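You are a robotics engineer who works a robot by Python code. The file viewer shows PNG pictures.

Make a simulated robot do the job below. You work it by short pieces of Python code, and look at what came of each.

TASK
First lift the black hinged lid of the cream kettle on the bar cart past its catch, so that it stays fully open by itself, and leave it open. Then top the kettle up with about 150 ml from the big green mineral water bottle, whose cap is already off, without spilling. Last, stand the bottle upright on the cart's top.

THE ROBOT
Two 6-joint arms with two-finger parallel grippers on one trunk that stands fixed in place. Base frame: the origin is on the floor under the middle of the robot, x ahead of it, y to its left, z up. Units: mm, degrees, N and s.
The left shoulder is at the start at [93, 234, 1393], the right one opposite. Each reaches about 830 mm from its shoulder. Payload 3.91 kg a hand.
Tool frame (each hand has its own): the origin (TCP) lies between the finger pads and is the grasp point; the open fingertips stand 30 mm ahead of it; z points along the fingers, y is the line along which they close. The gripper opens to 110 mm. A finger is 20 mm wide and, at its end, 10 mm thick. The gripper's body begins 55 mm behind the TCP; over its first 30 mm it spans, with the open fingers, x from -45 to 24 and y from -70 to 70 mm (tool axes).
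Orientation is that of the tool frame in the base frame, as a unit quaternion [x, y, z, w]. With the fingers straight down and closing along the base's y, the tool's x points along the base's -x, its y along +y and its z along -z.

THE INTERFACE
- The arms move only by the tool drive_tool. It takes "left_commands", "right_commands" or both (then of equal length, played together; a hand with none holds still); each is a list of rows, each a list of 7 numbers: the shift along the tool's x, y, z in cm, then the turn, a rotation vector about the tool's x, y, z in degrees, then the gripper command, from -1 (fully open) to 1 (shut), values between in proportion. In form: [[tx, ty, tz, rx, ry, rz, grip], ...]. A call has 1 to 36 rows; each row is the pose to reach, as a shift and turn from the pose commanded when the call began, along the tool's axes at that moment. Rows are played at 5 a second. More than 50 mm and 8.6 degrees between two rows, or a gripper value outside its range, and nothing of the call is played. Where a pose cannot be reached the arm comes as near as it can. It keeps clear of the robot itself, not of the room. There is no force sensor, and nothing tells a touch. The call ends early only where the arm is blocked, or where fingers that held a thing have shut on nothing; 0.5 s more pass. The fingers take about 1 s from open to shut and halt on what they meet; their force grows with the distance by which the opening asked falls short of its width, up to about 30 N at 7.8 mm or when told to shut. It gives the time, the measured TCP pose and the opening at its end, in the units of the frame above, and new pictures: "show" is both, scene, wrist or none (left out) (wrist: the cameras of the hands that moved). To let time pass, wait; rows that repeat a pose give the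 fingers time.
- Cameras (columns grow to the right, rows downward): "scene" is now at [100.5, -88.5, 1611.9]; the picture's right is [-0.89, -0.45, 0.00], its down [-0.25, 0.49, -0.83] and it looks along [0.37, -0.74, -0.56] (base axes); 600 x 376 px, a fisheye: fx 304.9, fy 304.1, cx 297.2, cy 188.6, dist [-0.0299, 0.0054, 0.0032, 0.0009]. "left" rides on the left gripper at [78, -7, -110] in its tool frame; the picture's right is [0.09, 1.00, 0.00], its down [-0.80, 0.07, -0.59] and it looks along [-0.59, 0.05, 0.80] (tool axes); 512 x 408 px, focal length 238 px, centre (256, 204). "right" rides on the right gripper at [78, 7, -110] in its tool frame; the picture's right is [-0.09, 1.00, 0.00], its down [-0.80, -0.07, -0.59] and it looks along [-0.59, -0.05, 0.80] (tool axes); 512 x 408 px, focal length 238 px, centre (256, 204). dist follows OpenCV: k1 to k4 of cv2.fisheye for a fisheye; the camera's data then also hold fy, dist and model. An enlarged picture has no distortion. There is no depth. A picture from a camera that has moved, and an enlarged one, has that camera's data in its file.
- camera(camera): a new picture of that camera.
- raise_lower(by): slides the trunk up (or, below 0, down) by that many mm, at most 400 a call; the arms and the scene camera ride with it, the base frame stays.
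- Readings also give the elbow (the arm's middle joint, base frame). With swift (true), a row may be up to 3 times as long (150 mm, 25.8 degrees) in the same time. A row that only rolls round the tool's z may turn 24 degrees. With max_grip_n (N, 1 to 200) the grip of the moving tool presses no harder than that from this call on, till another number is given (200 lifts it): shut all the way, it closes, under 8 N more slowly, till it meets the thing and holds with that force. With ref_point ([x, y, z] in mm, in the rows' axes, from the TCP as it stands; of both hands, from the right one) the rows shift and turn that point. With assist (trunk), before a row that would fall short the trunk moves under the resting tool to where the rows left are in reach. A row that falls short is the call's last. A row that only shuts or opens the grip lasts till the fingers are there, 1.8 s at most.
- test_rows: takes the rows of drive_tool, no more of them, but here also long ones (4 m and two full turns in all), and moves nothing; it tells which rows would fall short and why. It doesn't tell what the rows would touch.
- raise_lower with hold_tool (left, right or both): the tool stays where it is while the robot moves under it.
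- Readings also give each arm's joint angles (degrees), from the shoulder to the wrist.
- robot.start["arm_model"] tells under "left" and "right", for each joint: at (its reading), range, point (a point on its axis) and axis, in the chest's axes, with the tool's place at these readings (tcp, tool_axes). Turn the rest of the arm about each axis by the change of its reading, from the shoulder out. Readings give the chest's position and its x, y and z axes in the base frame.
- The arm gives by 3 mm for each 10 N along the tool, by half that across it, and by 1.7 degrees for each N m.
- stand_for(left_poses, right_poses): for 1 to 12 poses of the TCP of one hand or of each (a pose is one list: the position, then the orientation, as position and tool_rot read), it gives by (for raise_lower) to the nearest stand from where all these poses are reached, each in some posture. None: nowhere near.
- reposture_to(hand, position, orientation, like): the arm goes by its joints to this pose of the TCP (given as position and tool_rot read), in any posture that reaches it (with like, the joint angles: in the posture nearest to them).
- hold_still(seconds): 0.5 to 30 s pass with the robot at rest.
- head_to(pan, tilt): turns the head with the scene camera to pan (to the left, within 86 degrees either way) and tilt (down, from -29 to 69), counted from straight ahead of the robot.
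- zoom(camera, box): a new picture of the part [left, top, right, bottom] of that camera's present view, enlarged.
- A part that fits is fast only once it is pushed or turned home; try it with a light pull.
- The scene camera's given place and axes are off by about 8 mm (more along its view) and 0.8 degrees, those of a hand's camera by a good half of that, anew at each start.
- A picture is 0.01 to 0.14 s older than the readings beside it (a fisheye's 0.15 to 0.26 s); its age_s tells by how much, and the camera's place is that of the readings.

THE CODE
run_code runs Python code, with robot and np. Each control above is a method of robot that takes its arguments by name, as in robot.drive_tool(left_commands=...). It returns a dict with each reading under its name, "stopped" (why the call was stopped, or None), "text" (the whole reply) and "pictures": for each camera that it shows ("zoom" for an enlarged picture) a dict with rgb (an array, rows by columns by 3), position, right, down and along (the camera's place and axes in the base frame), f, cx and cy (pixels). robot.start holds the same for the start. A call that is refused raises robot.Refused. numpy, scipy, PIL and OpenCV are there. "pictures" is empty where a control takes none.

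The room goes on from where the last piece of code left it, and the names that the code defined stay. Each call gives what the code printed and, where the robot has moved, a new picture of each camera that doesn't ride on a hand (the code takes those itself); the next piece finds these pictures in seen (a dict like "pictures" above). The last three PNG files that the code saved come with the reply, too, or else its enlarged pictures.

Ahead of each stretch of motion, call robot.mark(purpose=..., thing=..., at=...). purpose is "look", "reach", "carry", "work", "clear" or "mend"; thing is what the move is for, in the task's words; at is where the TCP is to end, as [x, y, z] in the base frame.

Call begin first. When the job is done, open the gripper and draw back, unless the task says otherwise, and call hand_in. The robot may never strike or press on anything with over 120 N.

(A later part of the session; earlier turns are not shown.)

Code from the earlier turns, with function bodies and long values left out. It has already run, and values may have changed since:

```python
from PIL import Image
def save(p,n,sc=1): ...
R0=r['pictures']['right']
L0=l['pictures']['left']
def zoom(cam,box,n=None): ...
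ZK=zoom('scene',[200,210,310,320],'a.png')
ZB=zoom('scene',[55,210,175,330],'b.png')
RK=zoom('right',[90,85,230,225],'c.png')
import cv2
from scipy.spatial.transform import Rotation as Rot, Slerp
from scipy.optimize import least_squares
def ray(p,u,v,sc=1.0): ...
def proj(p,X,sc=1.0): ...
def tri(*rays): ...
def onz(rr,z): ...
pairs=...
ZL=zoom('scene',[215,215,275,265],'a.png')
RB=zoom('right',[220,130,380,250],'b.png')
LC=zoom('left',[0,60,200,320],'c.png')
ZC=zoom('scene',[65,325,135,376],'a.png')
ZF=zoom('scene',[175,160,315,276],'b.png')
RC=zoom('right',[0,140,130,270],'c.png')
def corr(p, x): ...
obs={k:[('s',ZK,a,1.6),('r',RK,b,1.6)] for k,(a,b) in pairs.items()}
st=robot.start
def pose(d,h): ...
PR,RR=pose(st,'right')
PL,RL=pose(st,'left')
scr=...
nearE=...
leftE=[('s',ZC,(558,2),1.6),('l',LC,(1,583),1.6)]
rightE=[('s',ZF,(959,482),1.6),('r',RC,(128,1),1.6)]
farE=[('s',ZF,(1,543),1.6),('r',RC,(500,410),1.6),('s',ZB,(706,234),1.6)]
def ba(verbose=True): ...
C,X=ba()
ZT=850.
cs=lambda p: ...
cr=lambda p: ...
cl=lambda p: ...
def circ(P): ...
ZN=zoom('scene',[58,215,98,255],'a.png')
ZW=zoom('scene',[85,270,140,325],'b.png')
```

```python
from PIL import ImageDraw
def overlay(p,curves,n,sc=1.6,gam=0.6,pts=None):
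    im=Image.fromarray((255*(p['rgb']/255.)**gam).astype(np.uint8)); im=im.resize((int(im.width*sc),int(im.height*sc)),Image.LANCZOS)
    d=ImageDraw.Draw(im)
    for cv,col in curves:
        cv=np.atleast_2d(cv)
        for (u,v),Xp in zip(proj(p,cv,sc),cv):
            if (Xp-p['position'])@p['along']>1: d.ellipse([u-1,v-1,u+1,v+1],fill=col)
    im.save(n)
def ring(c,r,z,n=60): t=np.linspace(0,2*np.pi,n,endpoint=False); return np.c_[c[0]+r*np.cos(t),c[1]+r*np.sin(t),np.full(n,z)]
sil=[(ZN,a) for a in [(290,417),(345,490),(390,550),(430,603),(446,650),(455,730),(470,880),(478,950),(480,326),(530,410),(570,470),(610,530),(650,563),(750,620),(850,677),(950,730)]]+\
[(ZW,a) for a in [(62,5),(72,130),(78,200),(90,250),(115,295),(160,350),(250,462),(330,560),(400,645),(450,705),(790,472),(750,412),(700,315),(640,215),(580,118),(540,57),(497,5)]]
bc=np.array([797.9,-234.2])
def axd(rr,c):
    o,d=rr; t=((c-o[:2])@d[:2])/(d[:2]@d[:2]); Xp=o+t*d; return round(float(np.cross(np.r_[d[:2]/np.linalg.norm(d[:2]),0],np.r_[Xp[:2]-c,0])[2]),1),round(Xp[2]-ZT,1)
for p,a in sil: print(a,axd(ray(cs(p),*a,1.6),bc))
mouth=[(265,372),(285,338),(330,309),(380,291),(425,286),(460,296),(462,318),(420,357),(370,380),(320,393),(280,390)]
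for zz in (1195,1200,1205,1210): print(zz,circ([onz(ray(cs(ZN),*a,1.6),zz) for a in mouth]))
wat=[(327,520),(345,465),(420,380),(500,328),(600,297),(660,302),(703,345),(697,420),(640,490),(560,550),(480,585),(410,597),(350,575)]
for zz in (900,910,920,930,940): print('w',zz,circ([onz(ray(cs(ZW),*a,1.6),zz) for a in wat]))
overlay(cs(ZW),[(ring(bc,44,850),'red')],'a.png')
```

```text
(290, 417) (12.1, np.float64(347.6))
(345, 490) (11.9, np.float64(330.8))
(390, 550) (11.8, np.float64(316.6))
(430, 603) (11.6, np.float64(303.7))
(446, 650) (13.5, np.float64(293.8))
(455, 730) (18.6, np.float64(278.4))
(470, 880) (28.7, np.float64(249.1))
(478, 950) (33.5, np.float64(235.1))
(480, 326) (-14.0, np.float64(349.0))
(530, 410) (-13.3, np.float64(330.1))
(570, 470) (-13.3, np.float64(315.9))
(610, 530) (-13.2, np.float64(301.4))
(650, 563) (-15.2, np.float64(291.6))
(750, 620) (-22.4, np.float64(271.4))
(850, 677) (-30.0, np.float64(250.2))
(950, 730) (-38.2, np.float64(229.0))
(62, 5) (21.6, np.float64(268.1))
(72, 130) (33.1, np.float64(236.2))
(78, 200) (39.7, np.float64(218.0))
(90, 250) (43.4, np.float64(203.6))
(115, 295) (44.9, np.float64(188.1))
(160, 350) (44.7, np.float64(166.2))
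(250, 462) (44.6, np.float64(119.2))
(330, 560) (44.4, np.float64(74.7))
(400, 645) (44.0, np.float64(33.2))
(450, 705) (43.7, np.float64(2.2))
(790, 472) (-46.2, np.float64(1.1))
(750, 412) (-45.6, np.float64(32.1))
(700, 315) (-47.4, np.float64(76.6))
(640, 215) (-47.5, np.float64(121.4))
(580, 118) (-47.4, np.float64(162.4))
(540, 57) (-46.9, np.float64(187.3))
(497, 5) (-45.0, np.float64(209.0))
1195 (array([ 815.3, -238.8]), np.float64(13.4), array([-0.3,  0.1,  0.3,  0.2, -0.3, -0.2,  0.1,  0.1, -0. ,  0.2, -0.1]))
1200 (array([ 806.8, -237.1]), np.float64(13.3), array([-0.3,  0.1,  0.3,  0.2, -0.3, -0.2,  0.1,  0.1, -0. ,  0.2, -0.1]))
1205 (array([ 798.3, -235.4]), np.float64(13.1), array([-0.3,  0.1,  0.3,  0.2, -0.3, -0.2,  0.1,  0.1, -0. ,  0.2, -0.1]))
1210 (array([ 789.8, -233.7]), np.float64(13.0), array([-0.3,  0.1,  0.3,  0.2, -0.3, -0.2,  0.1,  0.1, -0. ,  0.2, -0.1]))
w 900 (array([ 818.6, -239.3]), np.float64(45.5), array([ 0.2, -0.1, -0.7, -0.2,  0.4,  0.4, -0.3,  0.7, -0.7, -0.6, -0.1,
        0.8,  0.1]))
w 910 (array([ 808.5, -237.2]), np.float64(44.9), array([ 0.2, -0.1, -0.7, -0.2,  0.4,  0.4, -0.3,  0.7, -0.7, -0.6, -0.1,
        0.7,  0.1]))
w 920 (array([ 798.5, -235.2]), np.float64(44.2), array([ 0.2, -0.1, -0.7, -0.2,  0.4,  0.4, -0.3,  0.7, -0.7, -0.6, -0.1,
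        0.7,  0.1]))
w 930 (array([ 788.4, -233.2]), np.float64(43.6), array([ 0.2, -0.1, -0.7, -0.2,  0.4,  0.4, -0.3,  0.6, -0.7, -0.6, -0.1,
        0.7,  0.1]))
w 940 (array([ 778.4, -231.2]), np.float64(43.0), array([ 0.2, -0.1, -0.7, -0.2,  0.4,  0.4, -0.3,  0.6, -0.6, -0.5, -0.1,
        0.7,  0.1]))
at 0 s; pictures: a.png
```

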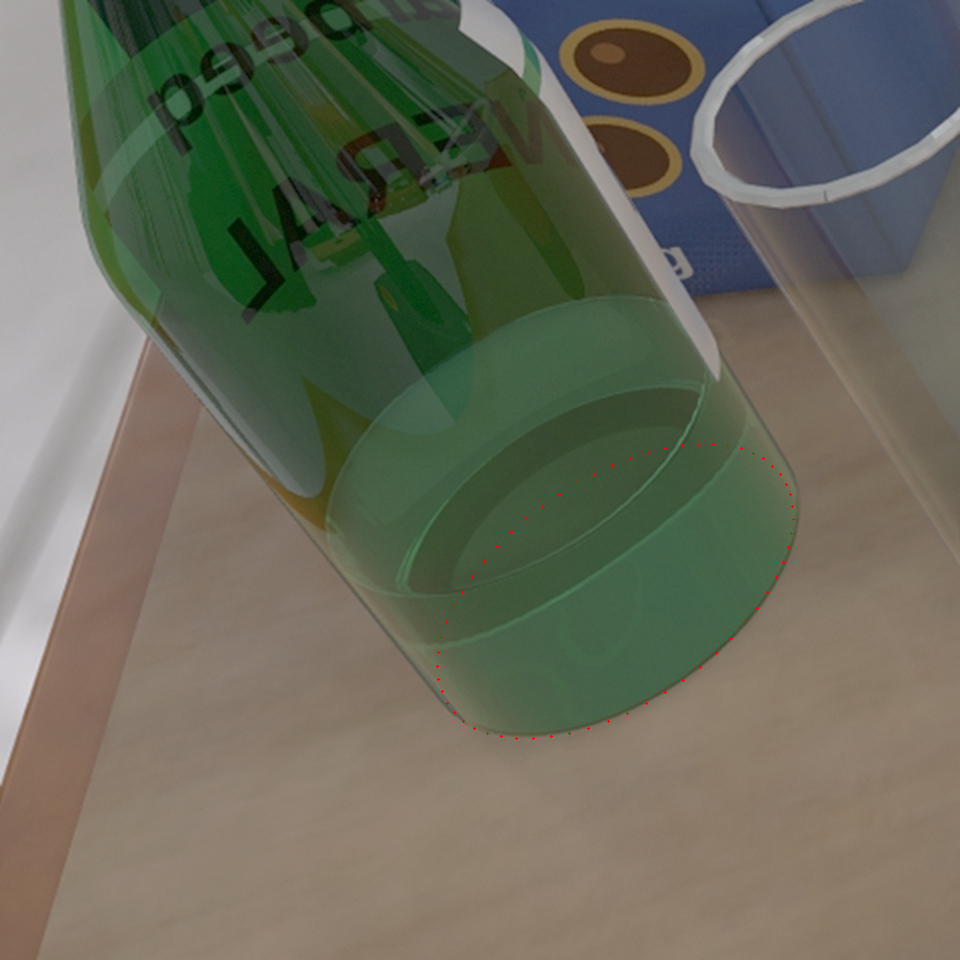

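```python
kc=np.array([503.3,-560.3]); bc=np.array([799.,-235.4])
hm=(X['hingeN']+X['hingeF'])/2
print('az',np.degrees(np.arctan2(*(X['spout']-hm)[1::-1])), np.linalg.norm(hm[:2]-kc))
e1=onz(ray(cs(ZL),243,397,1.6),1046);e2=onz(ray(cs(ZL),288,645,1.6),1046); print(e1,e2,np.degrees(np.arctan2(*(e1-e2)[1::-1]))+90)
az=np.radians(45.5); ua=np.array([np.cos(az),np.sin(az),0]); uh=np.array([-ua[1],ua[0],0])
def onplane(rr,p0,n): o,d=rr; return o+d*((p0-o)@n)/(d@n)
K0=np.r_[kc,0]
for nm,a in (('knobtop',(385,398)),('knobmid',(386,414)),('stembase',(393,466)),('L',(331,420)),('R',(441,408)),('hinge',(720,420)),('spout',(92,572)),('edge',(265,520))):
    P=onplane(ray(cs(ZL),*a,1.6),K0,uh); print(nm,P,(P-K0)@ua)
AM=st['arm_model']['right']
chest0=np.array(st['chest position']); CA=np.array(st['chest axes']).T
def fk(q,dz=0,AM=AM):
    R=np.eye(3);t=np.zeros(3);pts=[]
    for i in range(7):
        p=np.array(AM['point'][i]); pts.append(R@p+t)
        if i==2: continue
        a=np.array(AM['axis'][i]);a/=np.linalg.norm(a)
        Ri=Rot.from_rotvec(a*np.radians(q[i]-AM['at'][i])).as_matrix()
        t=t+R@(p-Ri@p); R=R@Ri
    W=lambda v:CA@v+chest0+[0,0,dz]
    return W(R@np.array(AM['tcp'])+t),Rot.from_matrix(CA@R@np.array(AM['tool_axes']).T),[W(p) for p in pts]
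idx=[0,1,3,4,5,6]; lo=np.array(AM['range'])[idx,0];hi=np.array(AM['range'])[idx,1]
def ik(P,R,q0,dz=0):
    def full(x): q=np.zeros(7);q[idx]=x;return q
    def f(x):
        p,r,_=fk(full(x),dz); return np.r_[p-P,(r*R.inv()).as_rotvec()*200]
    so=least_squares(f,np.clip(np.array(q0)[idx],lo+.01,hi-.01),bounds=(lo,hi),max_nfev=60)
    return full(so.x),np.linalg.norm(so.fun)
def allik(P,R,dz=0,n=25):
    out=[];rg=np.random.default_rng(0)
    for i in range(n):
        q=np.zeros(7);q[idx]=rg.uniform(lo,hi);q,e=ik(P,R,q,dz)
        if e<1 and not any(np.abs(q-o).max()<3 for o in out): out.append(q)
    return out
q0=np.array(st['right_joint angles']); print(fk(q0)[0])
def Rlid(t):  # t>0: wrist leans to the handle side
    z=np.array([0,0,-1.])*np.cos(np.radians(t))+ua*np.sin(np.radians(t)); y=uh
    return Rot.from_matrix(np.stack([np.cross(y,z),y,z],1))
def Rbot(phi,roll=0,pitch=0):
    z=np.array([np.cos(np.radians(phi)),np.sin(np.radians(phi)),0]);x=np.array([0,0,1.])
    return Rot.from_rotvec(z*np.radians(roll))*Rot.from_matrix(np.stack([x,np.cross(z,x),z],1))*Rot.from_euler('y',-pitch,degrees=True)
for nm,P,R in (('lid0',K0+ua*22+[0,0,1065],Rlid(-30)),('lid0b',K0+ua*22+[0,0,1065],Rlid(-15)),('lid1',K0-ua*100+[0,0,1120],Rlid(40)),('lid1b',K0-ua*100+[0,0,1120],Rlid(60))):
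    P=P-R.apply([0,0,23])
    for q in allik(P,R): print(nm,q,fk(q)[2][3])
for nm,P,R in (('grasp',np.r_[bc,970],Rbot(-45)),('pour',np.array([585,-340,1095.]),Rbot(-20,94))):
    for q in allik(P,R): print(nm,q,fk(q)[2][3])
```

```text
az 46.218774236346725 62.09159186621317
[ 561.6 -559.3 1046. ] [ 503.7 -501.5 1046. ] 45.05225876090851
knobtop [ 511.8 -551.6 1072.8] 12.194266375200796
knobmid [ 512.  -551.4 1068.1] 12.474679403163767
stembase [ 512.1 -551.3 1052.5] 12.58440605347946
L [ 520.4 -542.9 1069.8] 24.41532201125011
R [ 503.6 -560.  1066.4] 0.4091158017179829
hinge [ 459.8 -604.6 1044.8] -62.05856976295296
spout [ 559.6 -503.  1040.7] 80.28513770931974
edge [ 532.7 -530.4 1044.8] 41.94358401230108
[ 355.4 -371.  1303. ]
lid1 [ -3.3  79.7   0.   63.5 122.1 -73.2 -81.4] [  90.7 -580.6 1323.5]
lid1 [ -3.3  79.7   0.   63.5 -57.9  73.2  98.6] [  90.7 -580.6 1323.5]
lid1b [ -1.9  73.8   0.   51.2 139.7 -79.  -97. ] [  93.7 -572.2 1288.5]
lid1b [ -1.9  73.8   0.   51.3 -40.4  78.9  83. ] [  93.7 -572.2 1288.4]
pour [  3.2   8.    0.  101.4 -50.6 -26.5 -30. ] [ 120.8 -284.2 1042. ]
pour [  3.2   8.    0.  101.4 129.3  26.5 150. ] [ 120.8 -284.3 1042. ]
at 0 s; pictures: none, as the robot has not moved
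```

```python
KN=np.array([512,-551.5,1068.]); HG=np.array([459.6,-604.4,1045.])
def knob_at(a): return HG+Rot.from_rotvec(-uh*np.radians(a)).apply(KN-HG)
print(knob_at(105))
for dz in (0,-100,-200,-300):
    print('dz',dz)
    for t in (-30,-20,-10,0):
        R=Rlid(t);q,e=ik(KN-R.apply([0,0,23]),R,[10,90,0,60,110,-80,-50],dz);print(' lid0',t,q,round(e,1))
    for t in (60,75,90):
        R=Rlid(t);q,e=ik(knob_at(105)-R.apply([0,0,23]),R,[0,74,0,51,140,-80,-97],dz);print(' lid1',t,q,round(e,1),fk(q,dz)[2][3])
    for ph in (-20,-30,-40,-50):
        q,e=ik(np.r_[bc,970],Rbot(ph),[40,0,0,60,100,40,90],dz);print(' gr',ph,q,round(e,1),fk(q,dz)[2][3])
```

```text
[ 430.7 -634.2 1111. ]
dz 0
 lid0 -30 [  40.1   37.5    0.    56.9    4.8 -115.   -64.7] 24.2
 lid0 -20 [  34.7   42.9    0.    66.8   21.5 -115.   -59.2] 13.8
 lid0 -10 [  31.7   47.4    0.    70.9   35.  -113.4  -55. ] 0.0
 lid0 0 [  27.5   52.3    0.    73.    48.8 -106.   -52.4] 0.0
 lid1 60 [ -1.1  72.6   0.   49.4 138.6 -79.9 -98.1] 0.0 [  96.3 -570.2 1282.2]
 lid1 75 [   5.5   66.6    0.    35.   145.7  -91.  -106.5] 0.0 [ 122.4 -556.4 1250.5]
 lid1 90 [  21.1   60.5    0.     7.   144.7 -109.6 -115.4] 3.8 [ 192.3 -534.4 1238.1]
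 gr -20 [ 50.6   0.8   0.    7.1  49.3  37.5 145.8] 31.5 [ 369.2 -204.7 1178.6]
 gr -30 [ 51.8  -1.    0.    7.1  62.3  42.7 135.4] 42.2 [ 371.2 -192.4 1183.2]
 gr -40 [ 53.   -2.5   0.    7.1  72.3  48.3 128.3] 55.9 [ 373.5 -182.2 1188.5]
 gr -50 [ 54.2  -3.6   0.    7.1  80.2  54.  123.5] 71.9 [ 376.  -174.  1194.3]
dz -100
 lid0 -30 [  66.1   38.9    0.    21.7   -6.1 -115.   -73.1] 65.7
 lid0 -20 [  33.4   54.5    0.    79.2   39.  -115.   -53.5] 57.3
 lid0 -10 [  32.8   57.6    0.    79.8   49.3 -115.   -49.4] 31.3
 lid0 0 [  33.7   59.3    0.    77.6   56.4 -115.   -48.2] 4.3
 lid1 60 [-10.1  86.9   0.   58.1 154.  -76.8 -93.9] 0.0 [  78.3 -585.9 1266.3]
 lid1 75 [ -5.8  79.6   0.   50.9 161.4 -83.5 -99.6] 0.0 [  83.6 -580.5 1222.4]
 lid1 90 [   3.7   71.4    0.    38.5  164.   -94.9 -102.2] 5.5 [ 113.4 -567.2 1176.7]
 gr -20 [ 44.2   0.6   0.   35.6  74.1  30.8 113.3] 0.0 [ 343.5 -211.1 1048.4]
 gr -30 [ 52.1  -1.5   0.   20.6  73.8  44.5 118.1] 0.0 [ 371.8 -189.4 1084.6]
 gr -40 [ 59.7  -2.8   0.    7.1  77.6  54.3 121.2] 12.6 [ 393.9 -171.4 1122.8]
 gr -50 [ 61.   -3.8   0.    7.1  84.4  60.5 116.8] 30.9 [ 395.9 -163.7 1129.5]
dz -200
 lid0 -30 [  32.7   66.5    0.    90.4   50.2 -115.   -49.8] 112.3
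 lid0 -20 [  33.8   68.2    0.    88.8   58.2 -115.   -45.5] 86.0
 lid0 -10 [  35.5   68.8    0.    85.9   63.7 -115.   -43.6] 59.0
 lid0 0 [  37.4   69.     0.    82.2   68.6 -115.   -43.2] 32.0
 lid1 60 [-12.   98.6   0.   55.8 164.  -82.4 -90.2] 7.0 [  88.9 -582.8 1236.3]
 lid1 75 [ -1.4  88.5   0.   48.6 164.  -89.5 -91.2] 14.1 [  97.5 -586.  1177.3]
 lid1 90 [ 10.1  79.5   0.   37.2 164.  -99.2 -92.4] 24.7 [ 128.7 -578.6 1129. ]
 gr -20 [ 42.1   1.2   0.   59.3 111.4  31.1  70.4] 0.0 [ 335.1 -217.1  939.6]
 gr -30 [ 46.2  -1.3   0.   52.1 100.7  42.   80.2] 0.0 [ 349.7 -197.7  956.7]
 gr -40 [52.4 -2.9  0.  40.5 94.2 53.6 88.9] 0.0 [ 371.1 -180.6  985.7]
 gr -50 [ 65.5  -3.6   0.   14.5  90.6  65.5 104.1] 0.0 [ 407.3 -159.1 1053.9]
dz -300
 lid0 -30 [  35.8   79.3    0.    95.4   65.  -115.   -45.2] 137.5
 lid0 -20 [  38.5   78.4    0.    91.7   69.6 -115.   -42.5] 112.7
 lid0 -10 [  41.1   77.6    0.    87.8   73.5 -115.   -40.9] 87.3
 lid0 0 [  43.6   76.9    0.    83.5   77.2 -115.   -40.3] 61.6
 lid1 60 [ -3.9 105.4   0.   50.  164.  -90.6 -81.6] 6.7 [  99.4 -573.7 1178.8]
 lid1 75 [  6.9  95.9   0.   45.1 164.  -94.5 -81.2] 15.8 [ 108.3 -583.5 1125.5]
 lid1 90 [  18.    87.2    0.    36.5  164.  -100.8  -81.6] 29.2 [ 136.3 -582.6 1081.4]
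 gr -20 [ 46.7   2.8   0.   71.  132.6  39.9  47. ] 0.0 [ 355.9 -221.7  860.9]
 gr -30 [ 50.1   0.    0.   64.8 118.   47.7  58.2] 0.0 [ 366.3 -200.8  875.4]
 gr -40 [ 54.9  -1.9   0.   55.6 107.4  56.8  68. ] 0.0 [ 380.6 -183.5  898.2]
 gr -50 [ 61.7  -2.8   0.   42.1 100.8  66.7  77.9] 0.0 [ 399.4 -168.7  933.8]
at 0 s; pictures: none, as the robot has not moved
```

```python
cmd=[PR.copy(),RR]; last=st
def rows_for(path):
    P0,R0_=cmd; out=[]
    for P,R,w in path:
        out.append([float(v) for v in np.r_[R0_.inv().apply(P-P0)/10,(R0_.inv()*R).as_rotvec(degrees=True),np.clip(1-w/55,-1,1)]])
    return out
def go(path,show=None,**kw):
    global cmd,last
    if show: kw['show']=show
    d=robot.drive_tool(right_commands=rows_for(path),**kw); last=d
    P,R=pose(d,'right')
    if d['stopped']: print('STOPPED',d['text']); cmd=[P,R]
    else: cmd=[np.array(path[-1][0]),path[-1][1]]
    print('t',d['clock'],'P',P,'err',P-path[-1][0],(R*path[-1][1].inv()).as_rotvec(degrees=True),'w',d['right_gripper_width'],'q',d['right_joint angles'],'chest',d['chest position'])
    return d
def test(path): print(robot.test_rows(right_commands=rows_for(path))['text'])
sm=lambda s:s*s*(3-2*s)
def slerp(A,B,s): return A*Rot.from_rotvec((A.inv()*B).as_rotvec()*s)
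def bez(pts,s):
    pts=[np.array(p,float) for p in pts]
    while len(pts)>1: pts=[a+(b-a)*s for a,b in zip(pts,pts[1:])]
    return pts[0]
def seg(P1,R1,w0,w1,n,via=(),start=None):
    P0,R0_=start or cmd
    return [(bez([P0,*via,P1],sm(i/n)),slerp(R0_,R1,sm(i/n)),w0+(w1-w0)*min(1,1.3*i/n)) for i in range(1,n+1)]
Rg=Rlid(-5); Pg=KN-Rg.apply([0,0,22]); Ppre=Pg-Rg.apply([0,0,45])
path=seg(Ppre,Rg,110,50,13,via=[Ppre+[0,0,90]])
test(path)
robot.mark(purpose='reach',thing='black hinged lid of the kettle (its knob)',at=Pg.tolist())
d=go(path)
R1=robot.camera(camera='right')['pictures']['right']; overlay(cr(R1),[(ring(KN,12,1068,24),'red'),(ring(kc,60,1045),'lime')],'a.png',2)
RK1=zoom('right',[170,70,330,230]); overlay(cr(RK1),[(ring(KN,12,1068,24),'red')],'b.png',2)
ZK1=zoom('scene',[210,200,290,280]); overlay(cs(ZK1),[(ring(KN,12,1068,24),'red')],'c.png')
```

```text
right hand would fall short: row 6, 7, 8, 9, 10, 11, 12, 13 (row 6: joint 2 at its end (1 is at the shoulder); short by 38.0 mm and 5.0 degrees; another posture of the arm reaches the last pose; with assist the robot looks for a place from which the rows are in reach)
t 1.5 P [ 442.8 -464.5 1251. ] err [-73.3  82.8 116.3] [  1.7  -3.2 -31.3] w 79.8 q [-34.1, 145.7, 0.0, 101.9, 142.5, -48.3, -14.5] chest [6.6, -0.4, 1387.2]
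at 2 s; pictures: scene, a.png, b.png, c.png
```

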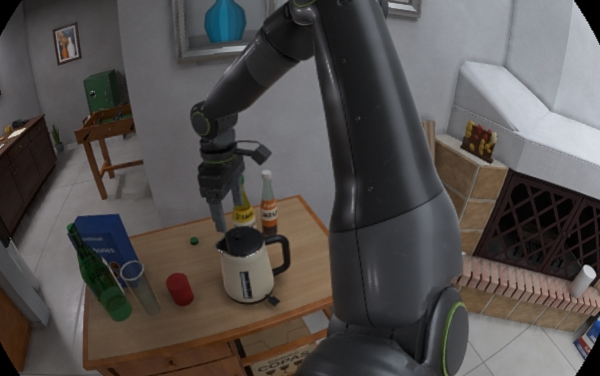

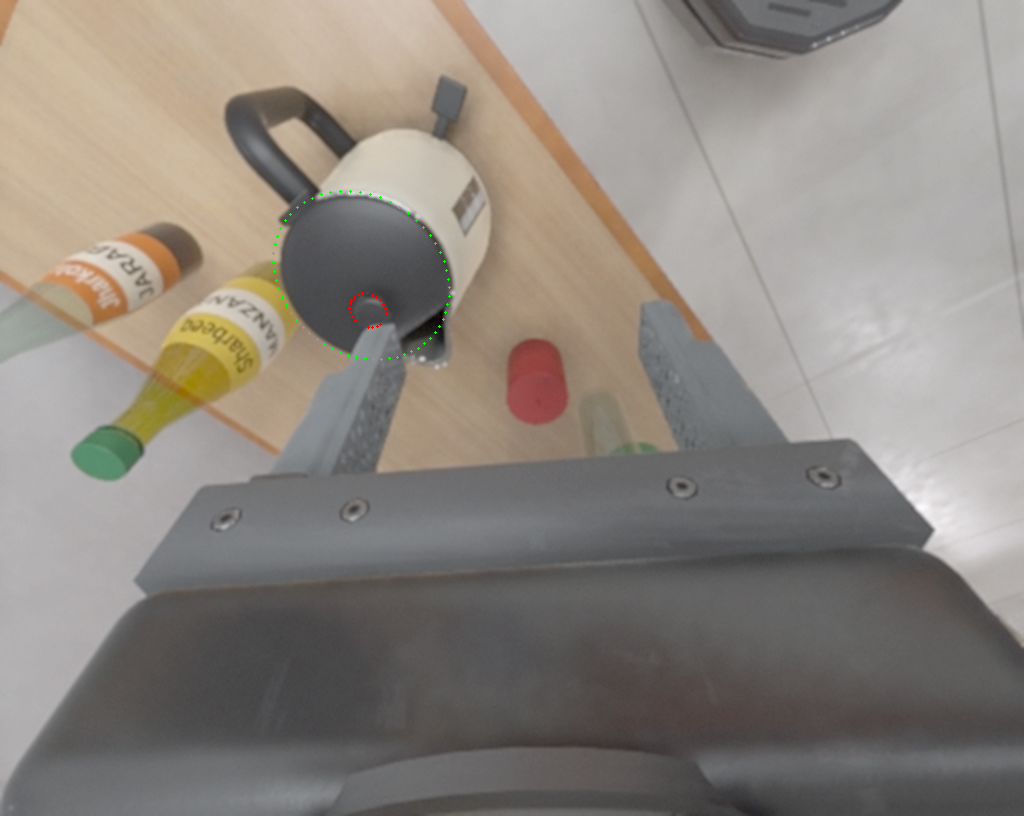

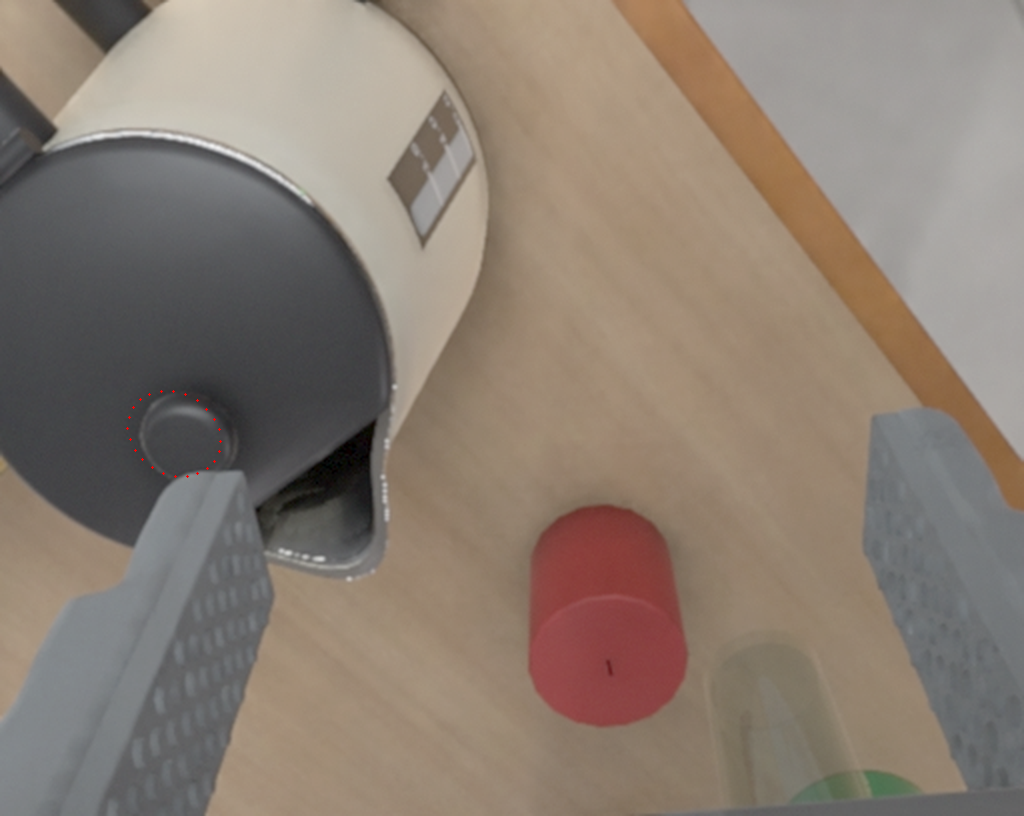

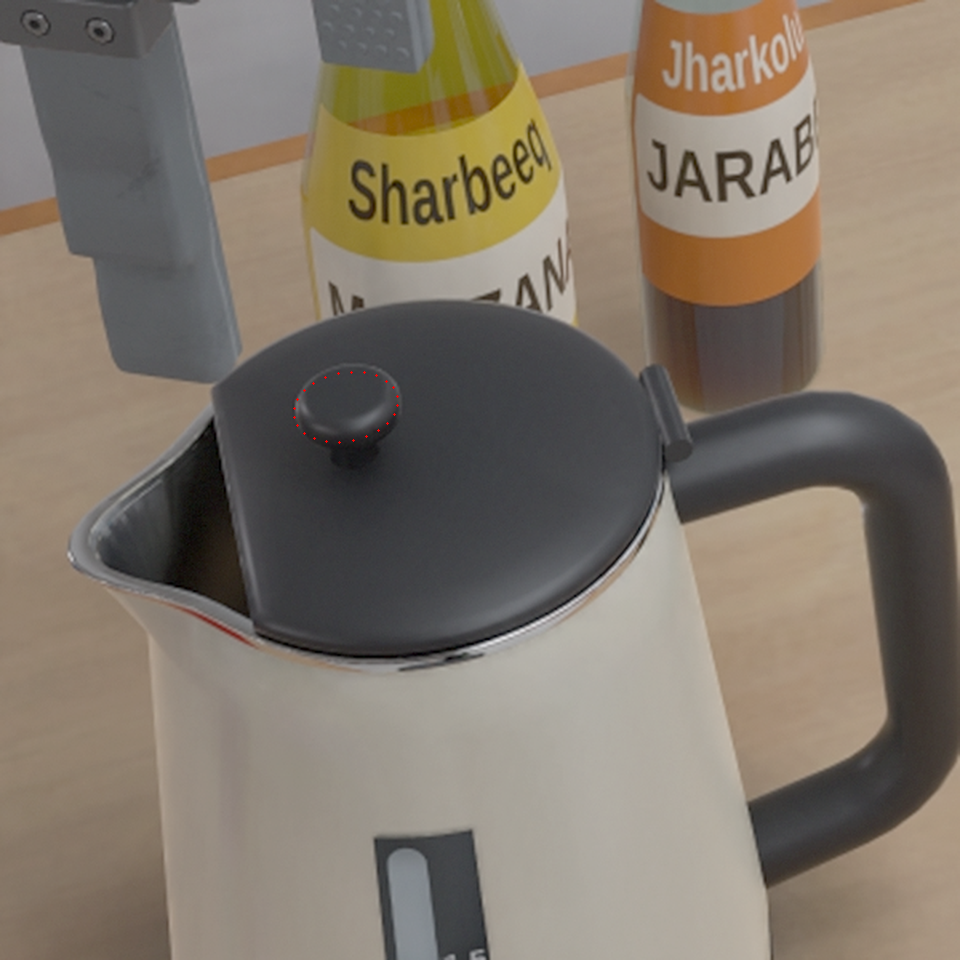

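```python
print(d['text'])
cmd=list(pose(d,'right')); qn=np.array(d['right_joint angles'])
for h in (45,70):
  Pt=Pg-Rg.apply([0,0,h])
  sols=allik(Pt,Rg); print(h,Pt,sols)
  qt=[q for q in sols if q[5]<0][0]
  for s in np.linspace(0,1,11):
    p,r_,pts=fk(qn+(qt-qn)*s); print(round(s,1),p,r_.apply([0,0,100]),pts[3])
```

```text
clock: 1.5
left_position: [640.7, 233.4, 1056.1]
left_tool_rot: [0.0, 1.0, 0.001, 0.0]
left_gripper_width: 110.0
left_joint angles: [46.2, 10.3, 0.0, 65.4, 12.3, -110.3, 7.3]
left_elbow: [361.4, 265.6, 1164.6]
right_position: [442.8, -464.5, 1251.0]
right_tool_rot: [-0.123, 0.992, -0.003, -0.012]
right_gripper_width: 79.8
right_joint angles: [-34.1, 145.7, 0.0, 101.9, 142.5, -48.3, -14.5]
right_elbow: [210.8, -446.0, 1628.9]
right hand out of reach, approached as far as the arm can: row 5 (row 5: joint 2 at its end (1 is at the shoulder); short by 9.0 mm and 1.0 degrees)
right joints allow a turn about the tool's z of: [180.0, -150.0]
trunk travel left (down, up): [-882.0, 58.0]
chest position: [6.6, -0.4, 1387.2]
chest axes: [[1.0, -0.0001, -0.005], [0.0001, 1.0, 0.0015], [0.005, -0.0015, 1.0]]
head pan, tilt: [-63.1, 33.6]
45 [ 516.1 -547.3 1134.7] [array([  32.7,   52.2,    0. ,   74.4, -135.6,  115. ,  128.2]), array([  32.7,   52.2,    0. ,   74.4,   44.4, -115. ,  -51.8])]
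0.0 [ 436.6 -463.3 1254.3] [  -1.9   -1.  -100. ] [ 216.7 -445.1 1629.5]
0.1 [ 432.3 -503.8 1276.3] [  3.4  -2.5 -99.9] [ 175.4 -484.6 1612.9]
0.2 [ 425.3 -543.3 1287.2] [  7.8  -4.6 -99.6] [ 140.5 -519.2 1583.3]
0.3 [ 418.2 -579.4 1286.7] [ 11.2  -6.8 -99.1] [ 114.9 -547.7 1542.8]
0.4 [ 413.8 -609.4 1275.4] [ 13.1  -8.7 -98.7] [ 100.9 -568.9 1494.3]
0.5 [ 414.4 -630.7 1255.1] [ 13.5 -10.  -98.6] [  99.5 -581.8 1441.2]
0.6 [ 421.7 -640.9 1228.5] [ 12.4 -10.4 -98.7] [ 111.1 -585.3 1387.1]
0.7 [ 436.4 -638.3 1199.1] [  9.7  -9.9 -99. ] [ 134.8 -578.9 1335.8]
0.8 [ 458.2 -621.8 1171.1] [  5.6  -8.8 -99.5] [ 168.6 -562.2 1290.4]
0.9 [ 485.6 -591.2 1148.5] [  0.3  -7.3 -99.7] [ 210.  -535.3 1253.9]
1.0 [ 516.1 -547.4 1134.7] [ -6.   -6.2 -99.6] [ 255.6 -498.5 1228.1]
70 [ 517.6 -545.8 1159.6] []
Traceback (most recent call last):
  File "code12", line 6, in <module>
    qt=[q for q in sols if q[5]<0][0]
       ~~~~~~~~~~~~~~~~~~~~~~~~~~~^^^
IndexError: list index out of range
at 2 s; pictures: none, as the robot has not moved
```

```python
obs['knob']=[('s',ZL,(386,414),1.6),('r',RK1,(188,434),2),('s',ZK1,(348,406),1.6)]
for k,uv in (('wick',(608,660)),('wTL',(423,246)),('wTR',(388,179)),('wBL',(476,159)),('wBR',(445,91))): obs[k].append(('r',RK1,uv,2))
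obs['lever'].append(('r',R1,(450,98),2))
C,X=ba()
for t in (0,3,5):
  R=Rlid(t);print(t,ik(KN+[0,0,22+48],R,[32,52,0,74,44,-110,-52]))
```

```text
cost 12.789110002387659 130
[[5.96, -7.35, 6.08, -0.12, -0.26, -0.19], [-1.73, 1.35, -3.54, 0.1, 0.47, 0.34], [0.18, -1.54, 2.56, 0.01, -0.03, 0.4]] [ 25.2  45.5  24.9 -63.9] -128.59212860844863
spout [ 555.4 -497.4 1046.5]
lever [ 390.9 -524.6  880.6]
hingeN [ 449.4 -592.9 1045.4]
hingeF [ 466.7 -608.3 1048.2]
wTL [ 472.4 -494.1  997.6]
wTR [ 454.5 -506.3  997.2]
wBL [ 468.9 -483.6  887.5]
wBR [ 447.3 -497.6  887.3]
lidN [ 502.5 -498.8 1044.7]
cFar [  587.4 -1046.9   852.9]
cNear [741.8 -30.3 853. ]
wick [ 651.2 -401.2  932.9]
dr [721.4 -69.6 675.8]
knob [ 507.9 -545.7 1072.8]
[ 1.2 -1.5  0.8 -0.2 -0.5 -0.4 -0.6  0.4 -0.9  0.3  1.6  1.1  0.1 -0.5
  0.6  0.  -0.1  1.3 -0.3 -0.2 -0.1 -0.5  0.2  0.   0.1  0.3 -0.  -0.3
  0.2  0.   0.1  0.1  0.3  0.   0.2  0.2  0.4  0.1  0.3  0.4 -0.   0.
 -0.8 -0.1  0.2  0.1 -0.4 -1.1 -0.  -0.1  0.6  0.1 -0.4 -0.4 -1.1 -0.1
  0.1 -0.1 -0.5 -1.1  0.4  0.2  0.2  0.5  0.3 -0.6 -0.1 -0.1  0.   0.3
  0.3  0.   0.1 -0.   0.4  0.3 -0.2 -0.4 -0.  -0.1  0.1 -0.1  0.7 -0.2
  0.   0.2 -0.5  0.2 -0.5 -1.2  0.4  0.   0.6 -0.2  0.4 -0.2 -0.4 -0.1
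  0.5  0.1  0.4  0.5 -0.5  0.  -0.   0.1 -0.5  0.8  0.4  0.1 -0.3 -0.
 -0.5 -0.4 -0.2 -0.4 -0.3 -0.1  0.  -0.3 -0.1  0.2  0.1 -0.2 -0.6  0.3
  0.4  1.4 -0.6 -0.2]
0 (array([  30.3,   55.5,    0. ,   75.6,   52.1, -111. ,  -50.3]), np.float64(2.906640273955493e-13))
3 (array([  29.1,   56.9,    0. ,   75.9,   56. , -108.3,  -49.7]), np.float64(1.2586135516500847e-11))
5 (array([  28.2,   57.8,    0. ,   76.1,   58.6, -106.4,  -49.5]), np.float64(2.5336673666098066e-13))
at 2 s; pictures: none, as the robot has not moved
```

```python
Rg=Rlid(0); Ppre=np.array([510,-549,1138.])
robot.mark(purpose='reach',thing='black hinged lid of the kettle (its knob)',at=[510,-549,1092])
d=robot.reposture_to(hand='right',position=Ppre.tolist(),orientation=Rg.as_quat().tolist(),like=[30.3,55.5,0,75.6,52.1,-111,-50.3]); last=d
print(d['text']); cmd=[Ppre,Rg]
R2=robot.camera(camera='right')['pictures']['right']; overlay(cr(R2),[(ring(X['knob'],12,X['knob'][2],24),'red')],'a.png',2)
RK2=zoom('right',[170,30,330,190]); overlay(cr(RK2),[(ring(X['knob'],12,X['knob'][2],24),'red')],'b.png',2)
ZK2=zoom('scene',[205,185,285,265]); overlay(cs(ZK2),[(ring(X['knob'],12,X['knob'][2],24),'red')],'c.png')
```

```text
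clock: 5.8
left_position: [640.5, 233.5, 1056.1]
left_tool_rot: [0.0, 1.0, 0.001, 0.0]
left_gripper_width: 110.0
left_joint angles: [46.2, 10.4, 0.0, 65.1, 12.3, -110.1, 7.3]
left_elbow: [361.9, 267.8, 1165.9]
right_position: [509.2, -548.2, 1136.8]
right_tool_rot: [-0.387, 0.922, -0.001, -0.001]
right_gripper_width: 79.8
right_joint angles: [28.7, 56.5, 0.0, 78.3, 53.7, -111.0, -48.4]
right_elbow: [230.5, -516.0, 1237.9]
trunk travel left (down, up): [-882.0, 58.0]
chest position: [5.8, -2.5, 1387.6]
chest axes: [[1.0, 0.0, -0.0045], [0.0, 1.0, 0.0016], [0.0045, -0.0016, 1.0]]
head pan, tilt: [-63.1, 33.6]
at 6 s; pictures: scene, a.png, b.png, c.png
```

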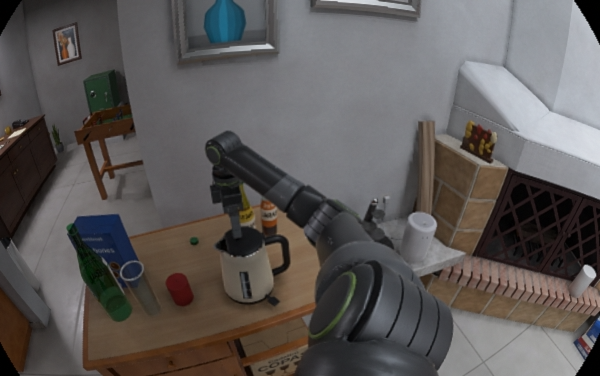

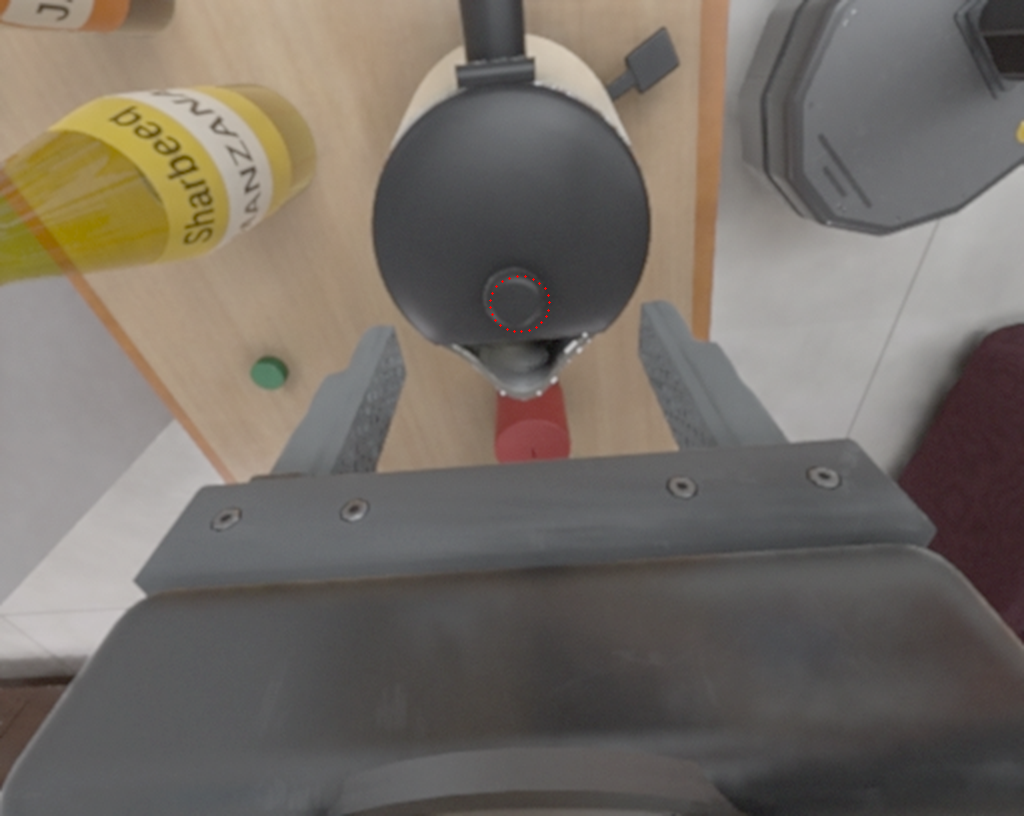

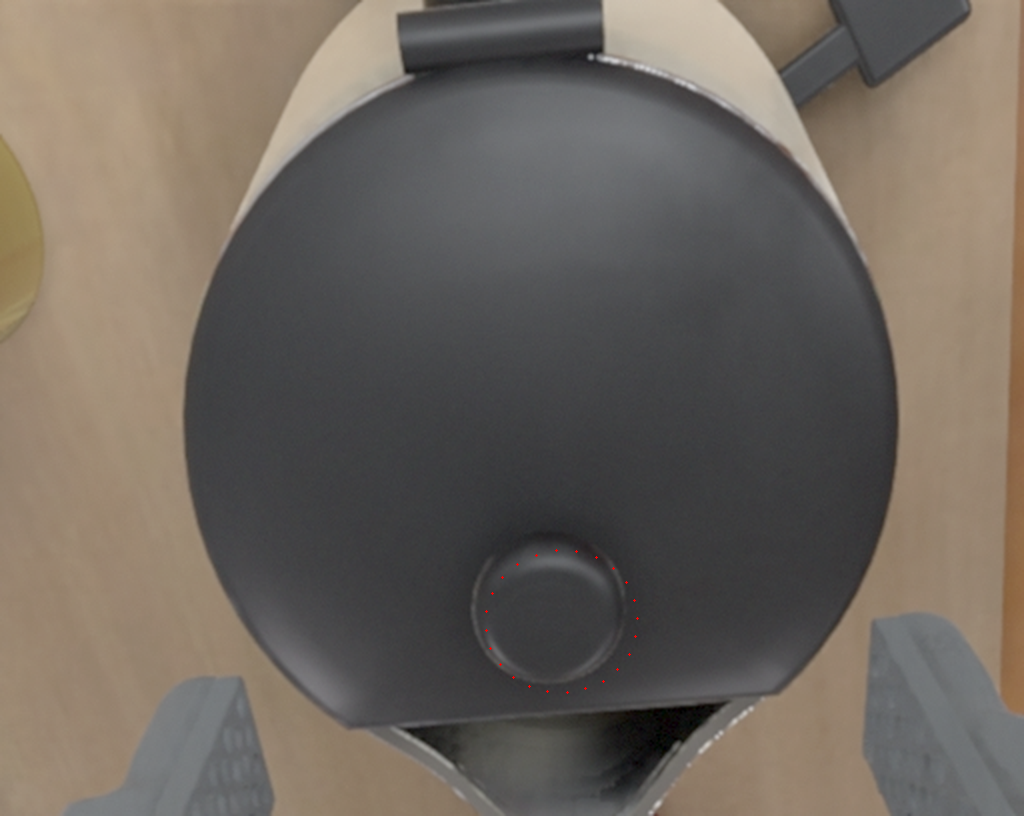

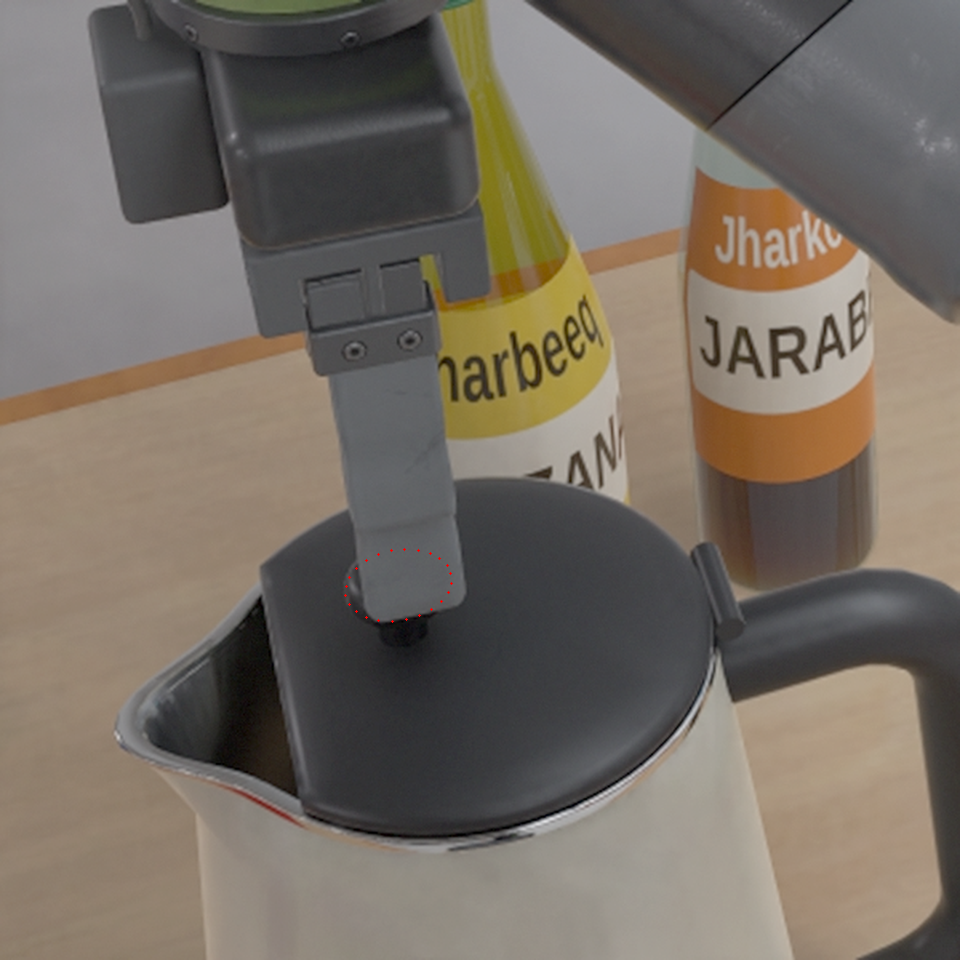

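```python
obs['knob'].append(('r',RK2,(548,607),2))
obs['hingeN']=[('s',ZK2,(732,628),1.6),('r',RK2,(603,25),2),('r',RK,(278,371),1.6)]
obs['hingeF']=[('s',ZK2,(704,554),1.6),('r',RK2,(401,43),2),('r',RK,(251,419),1.6)]
obs['lidN'].append(('r',RK2,(778,692),2)); obs['lever'].append(('r',R2,(652,60),2)); obs['spout'].append(('r',R2,(524,398),2)); obs['wick'].append(('r',R2,(533,450),2))
obs['lidF']=[('s',ZK2,(261,570),1.6),('r',RK2,(349,727),2)]
obs['cap']=[('s',ZF,(155,613),1.6),('r',R2,(267,374),2)]
nearE+= [('r',R2,(702,1),2),('r',R2,(693,300),2)]
C,X=ba()
KN=X['knob']; HG=(X['hingeN']+X['hingeF'])/2; print(KN,HG,KN-HG,np.degrees(np.arctan2(*(X['lidF']-X['lidN'])[1::-1]))+90)
print(circ([onz(ray(cr(RK2),*a,2),X['lidN'][2]) for a in [(349,727),(235,600),(184,420),(225,255),(410,80),(600,60),(780,150),(880,310),(897,450),(850,600),(778,692)]]))
print(circ([onz(ray(cr(RK2),*a,2),KN[2]) for a in [(471,605),(548,685),(626,605),(550,531)]]))
```

```text
cost 18.943972173298324 154
[[3.32, -6.61, 3.88, -0.06, 0.06, -0.19], [-1.23, 1.74, -3.04, 0.28, 0.19, 0.41], [0.17, -1.31, 3.1, 0.08, -0.06, 0.45]] [ 24.4  45.8  25.1 -63.2] -128.71476730447665
spout [ 556.7 -500.5 1042.7]
lever [ 390.9 -528.8  873.9]
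hingeN [ 446.1 -591.4 1048. ]
hingeF [ 465.8 -611.3 1046.6]
wTL [ 471.9 -495.6  996.1]
wTR [ 453.7 -507.8  995.8]
wBL [ 468.2 -485.4  885.2]
wBR [ 446.3 -499.5  885.2]
lidN [ 500.5 -498.6 1046.3]
cFar [  584.8 -1052.4   850.6]
cNear [742.6 -31.8 850.6]
wick [ 651.7 -403.5  930. ]
dr [722.1 -71.5 672.7]
knob [ 508.4 -548.5 1070. ]
lidF [ 557.8 -555.9 1047.9]
cap [ 794.1 -621.7  859.2]
[ 0.7 -1.3  0.5 -0.1  0.1 -0.4 -0.4  0.6 -0.8  0.9  0.6  1.4  0.1 -0.4
  0.8  0.3 -0.2  1.5 -0.3 -0.1 -0.3 -0.4  0.1  0.1  0.4  0.3 -0.1  0.6
 -0.5 -0.2  0.4  0.6  0.1 -0.3 -0.1  0.1  0.2 -0.6  0.7  0.1 -0.   0.5
 -0.3 -0.   0.2 -0.   0.8  0.6 -0.3 -0.4 -0.8 -0.2  0.6  0.2 -0.7 -1.9
 -0.1 -0.1  1.   0.4 -0.6 -0.8 -1.  -0.1  0.4 -0.  -0.7 -1.7  0.2 -0.1
  0.8  0.7  0.  -0.4  0.3 -0.4  0.1 -0.4  0.1  0.4  0.5 -0.   0.2  0.1
  0.6  0.7 -0.6 -0.6  0.2  0.2 -0.  -0.   0.  -0.   0.7  0.1 -1.8 -0.4
 -0.5  0.4  0.   0.8 -0.1 -0.1  0.1 -0.1  0.3  0.3 -0.5  1.7 -0.2 -1.1
  0.4  0.2  0.3 -0.2  0.3 -0.2 -0.4  0.   0.3  0.1  0.3  0.4 -0.5 -0.1
  0.   0.1 -0.2  0.7  0.5 -0.1 -0.1 -0.  -0.6 -0.6 -0.  -0.4 -0.4 -0.3
 -0.  -0.2  0.1  0.1  0.  -0.1  0.2  0.1 -1.   0.2  0.4  1.2 -0.6 -0.6]
[ 508.4 -548.5 1070. ] [ 456.  -601.4 1047.3] [52.5 52.8 22.7] 44.938157303454716
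(array([ 499.3, -557.5]), np.float64(59.1), array([ 0.3, -0.5,  0.2, -0.1,  0.2,  0.1, -0.1, -0.2,  0.1, -0.1,  0.1]))
(array([ 508.7, -548.3]), np.float64(12.6), array([-0.3,  0.3, -0.3,  0.3]))
at 6 s; pictures: none, as the robot has not moved
```

```python
az=np.radians(45.1); ua=np.array([np.cos(az),np.sin(az),0]); uh=np.array([-ua[1],ua[0],0])
KN=np.array([508.6,-548.4,1070.]); HG=np.array([456,-601.3,1046.8]); kc=np.array([499.8,-557.5])
def go(path,check=True,**kw):
    global cmd,last
    if check:
        tx=robot.test_rows(right_commands=rows_for(path))['text']
        if 'would fall short' in tx: raise RuntimeError(tx)
    d=robot.drive_tool(right_commands=rows_for(path),**kw); last=d
    P,R=pose(d,'right')
    if d['stopped'] or 'out of reach' in d['text']: print('STOPPED',d['text']); cmd=[P,R]
    else: cmd=[np.array(path[-1][0]),path[-1][1]]
    print('t',d['clock'],'P',P,'err',P-path[-1][0],(R*path[-1][1].inv()).as_rotvec(degrees=True),'w',d['right_gripper_width'],'q',d['right_joint angles'],'chest',d['chest position'])
    return d
Rg=Rlid(-4); Pg=KN-Rg.apply([0,0,22])
path=seg(Pg,Rg,80,38,6)+[(Pg,Rg,0)]
print(robot.test_rows(right_commands=rows_for(path))['text'])
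d=go(path,max_grip_n=14)
R3=robot.camera(camera='right')['pictures']['right']
RK3=zoom('right',[180,90,340,250]); overlay(cr(RK3),[(ring(KN,12.5,KN[2],24),'red')],'b.png',2)
ZK3=zoom('scene',[205,195,285,275]); overlay(cs(ZK3),[(ring(KN,12.5,KN[2],24),'red')],'c.png')
```

```text
every row is in reach
t 9.7 P [ 510.8 -548.  1091.3] err [ 1.1 -0.7 -0.6] [ 0.1 -0.1  0.1] w 23.2 q [27.5, 51.5, 0.0, 75.5, 45.4, -109.5, -51.0] chest [7.4, -2.6, 1387.1]
at 10 s; pictures: scene, b.png, c.png
```

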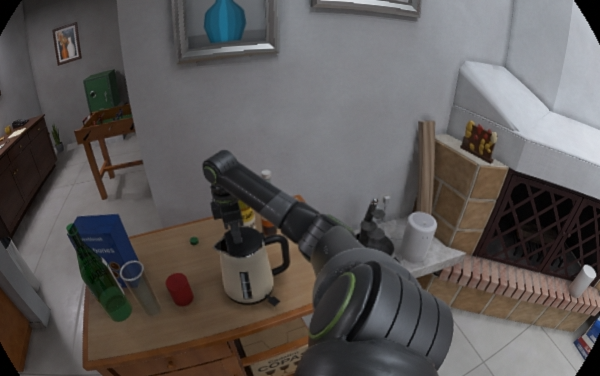

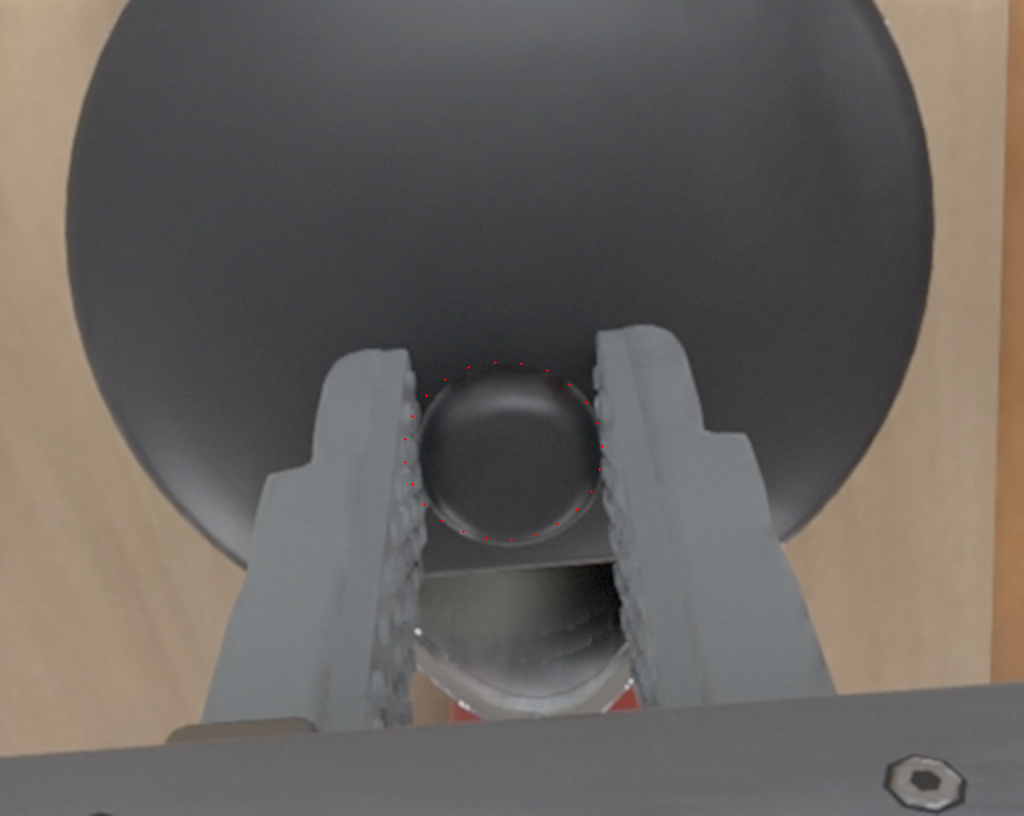

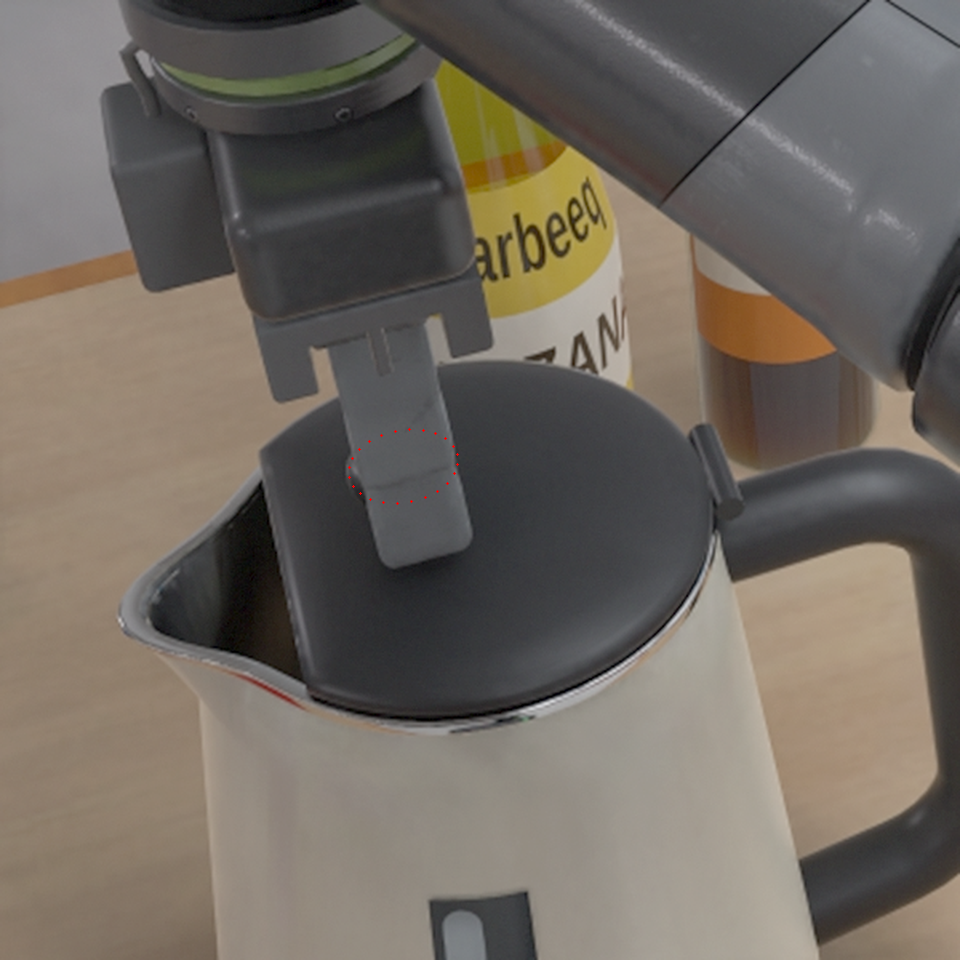

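```python
def lidpose(a):
    R=Rlid(-4+0.76*a); return knob_at(a)-R.apply([0,0,22]),R
def lidpts(a):
    P=ring(kc,59.3,1046.8,72); P=P[(P-np.r_[kc,0])@ua<43]
    return HG+Rot.from_rotvec(-uh*np.radians(a)).apply(np.r_[P,ring(KN,12.3,KN[2],20)]-HG)
def lidlook(a):
    z=zoom('scene',[200,195,315,310]); overlay(cs(z),[(lidpts(a),'red'),(ring(kc,60,1043),'lime'),(ring(kc,80,850.5),'cyan'),(X['spout'],'yellow')],'a.png')
    r_=robot.camera(camera='right')['pictures']['right']; overlay(cr(r_),[(lidpts(a),'red'),(ring(kc,60,1043),'lime'),(ring(kc,80,850.5),'cyan')],'b.png',2)
    return z,r_
Zref=zoom('scene',[200,195,315,310])
def shift(zn,pt,h=22,zr=None):
    zr=zr or Zref
    a=proj(cs(zr),pt)[0]; b=proj(cs(zn),pt)[0]
    g=lambda p:cv2.cvtColor(p['rgb'],cv2.COLOR_RGB2GRAY).astype(np.float32)
    T=cv2.getRectSubPix(g(zr),(2*h+1,2*h+1),tuple(map(float,a))); I=cv2.getRectSubPix(g(zn),(2*h+61,2*h+61),tuple(map(float,b)))
    M=cv2.matchTemplate(cv2.resize(I,None,fx=4,fy=4,interpolation=cv2.INTER_CUBIC),cv2.resize(T,None,fx=4,fy=4,interpolation=cv2.INTER_CUBIC),cv2.TM_CCOEFF_NORMED)
    _,mx,_,lc=cv2.minMaxLoc(M); return (np.array(lc)/4-30)*((pt-zn['position'])@zn['along'])/zn['f'],round(mx,2)
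robot.mark(purpose='work',thing='black hinged lid of the kettle',at=lidpose(100)[0].tolist())
path=[(*lidpose(72*sm(i/15)),0) for i in range(1,16)]
d=go(path)
z,r_=lidlook(72); print(shift(z,X['spout']),shift(z,X['wTL']),shift(z,X['wBL']))
```

```text
t 12.8 P [ 446.5 -614.2 1138.9] err [ 1.9 -1.6  0.1] [-0.1  0.2 -0.1] w 23.2 q [-4.6, 77.6, 0.0, 66.2, 131.6, -68.5, -84.3] chest [5.7, -2.2, 1388.0]
(array([ 1. , -0.4]), 0.92) (array([ 0.3, -0.3]), 1.0) (array([ 0.1, -0.3]), 0.99)
at 13 s; pictures: scene, a.png, b.png
```

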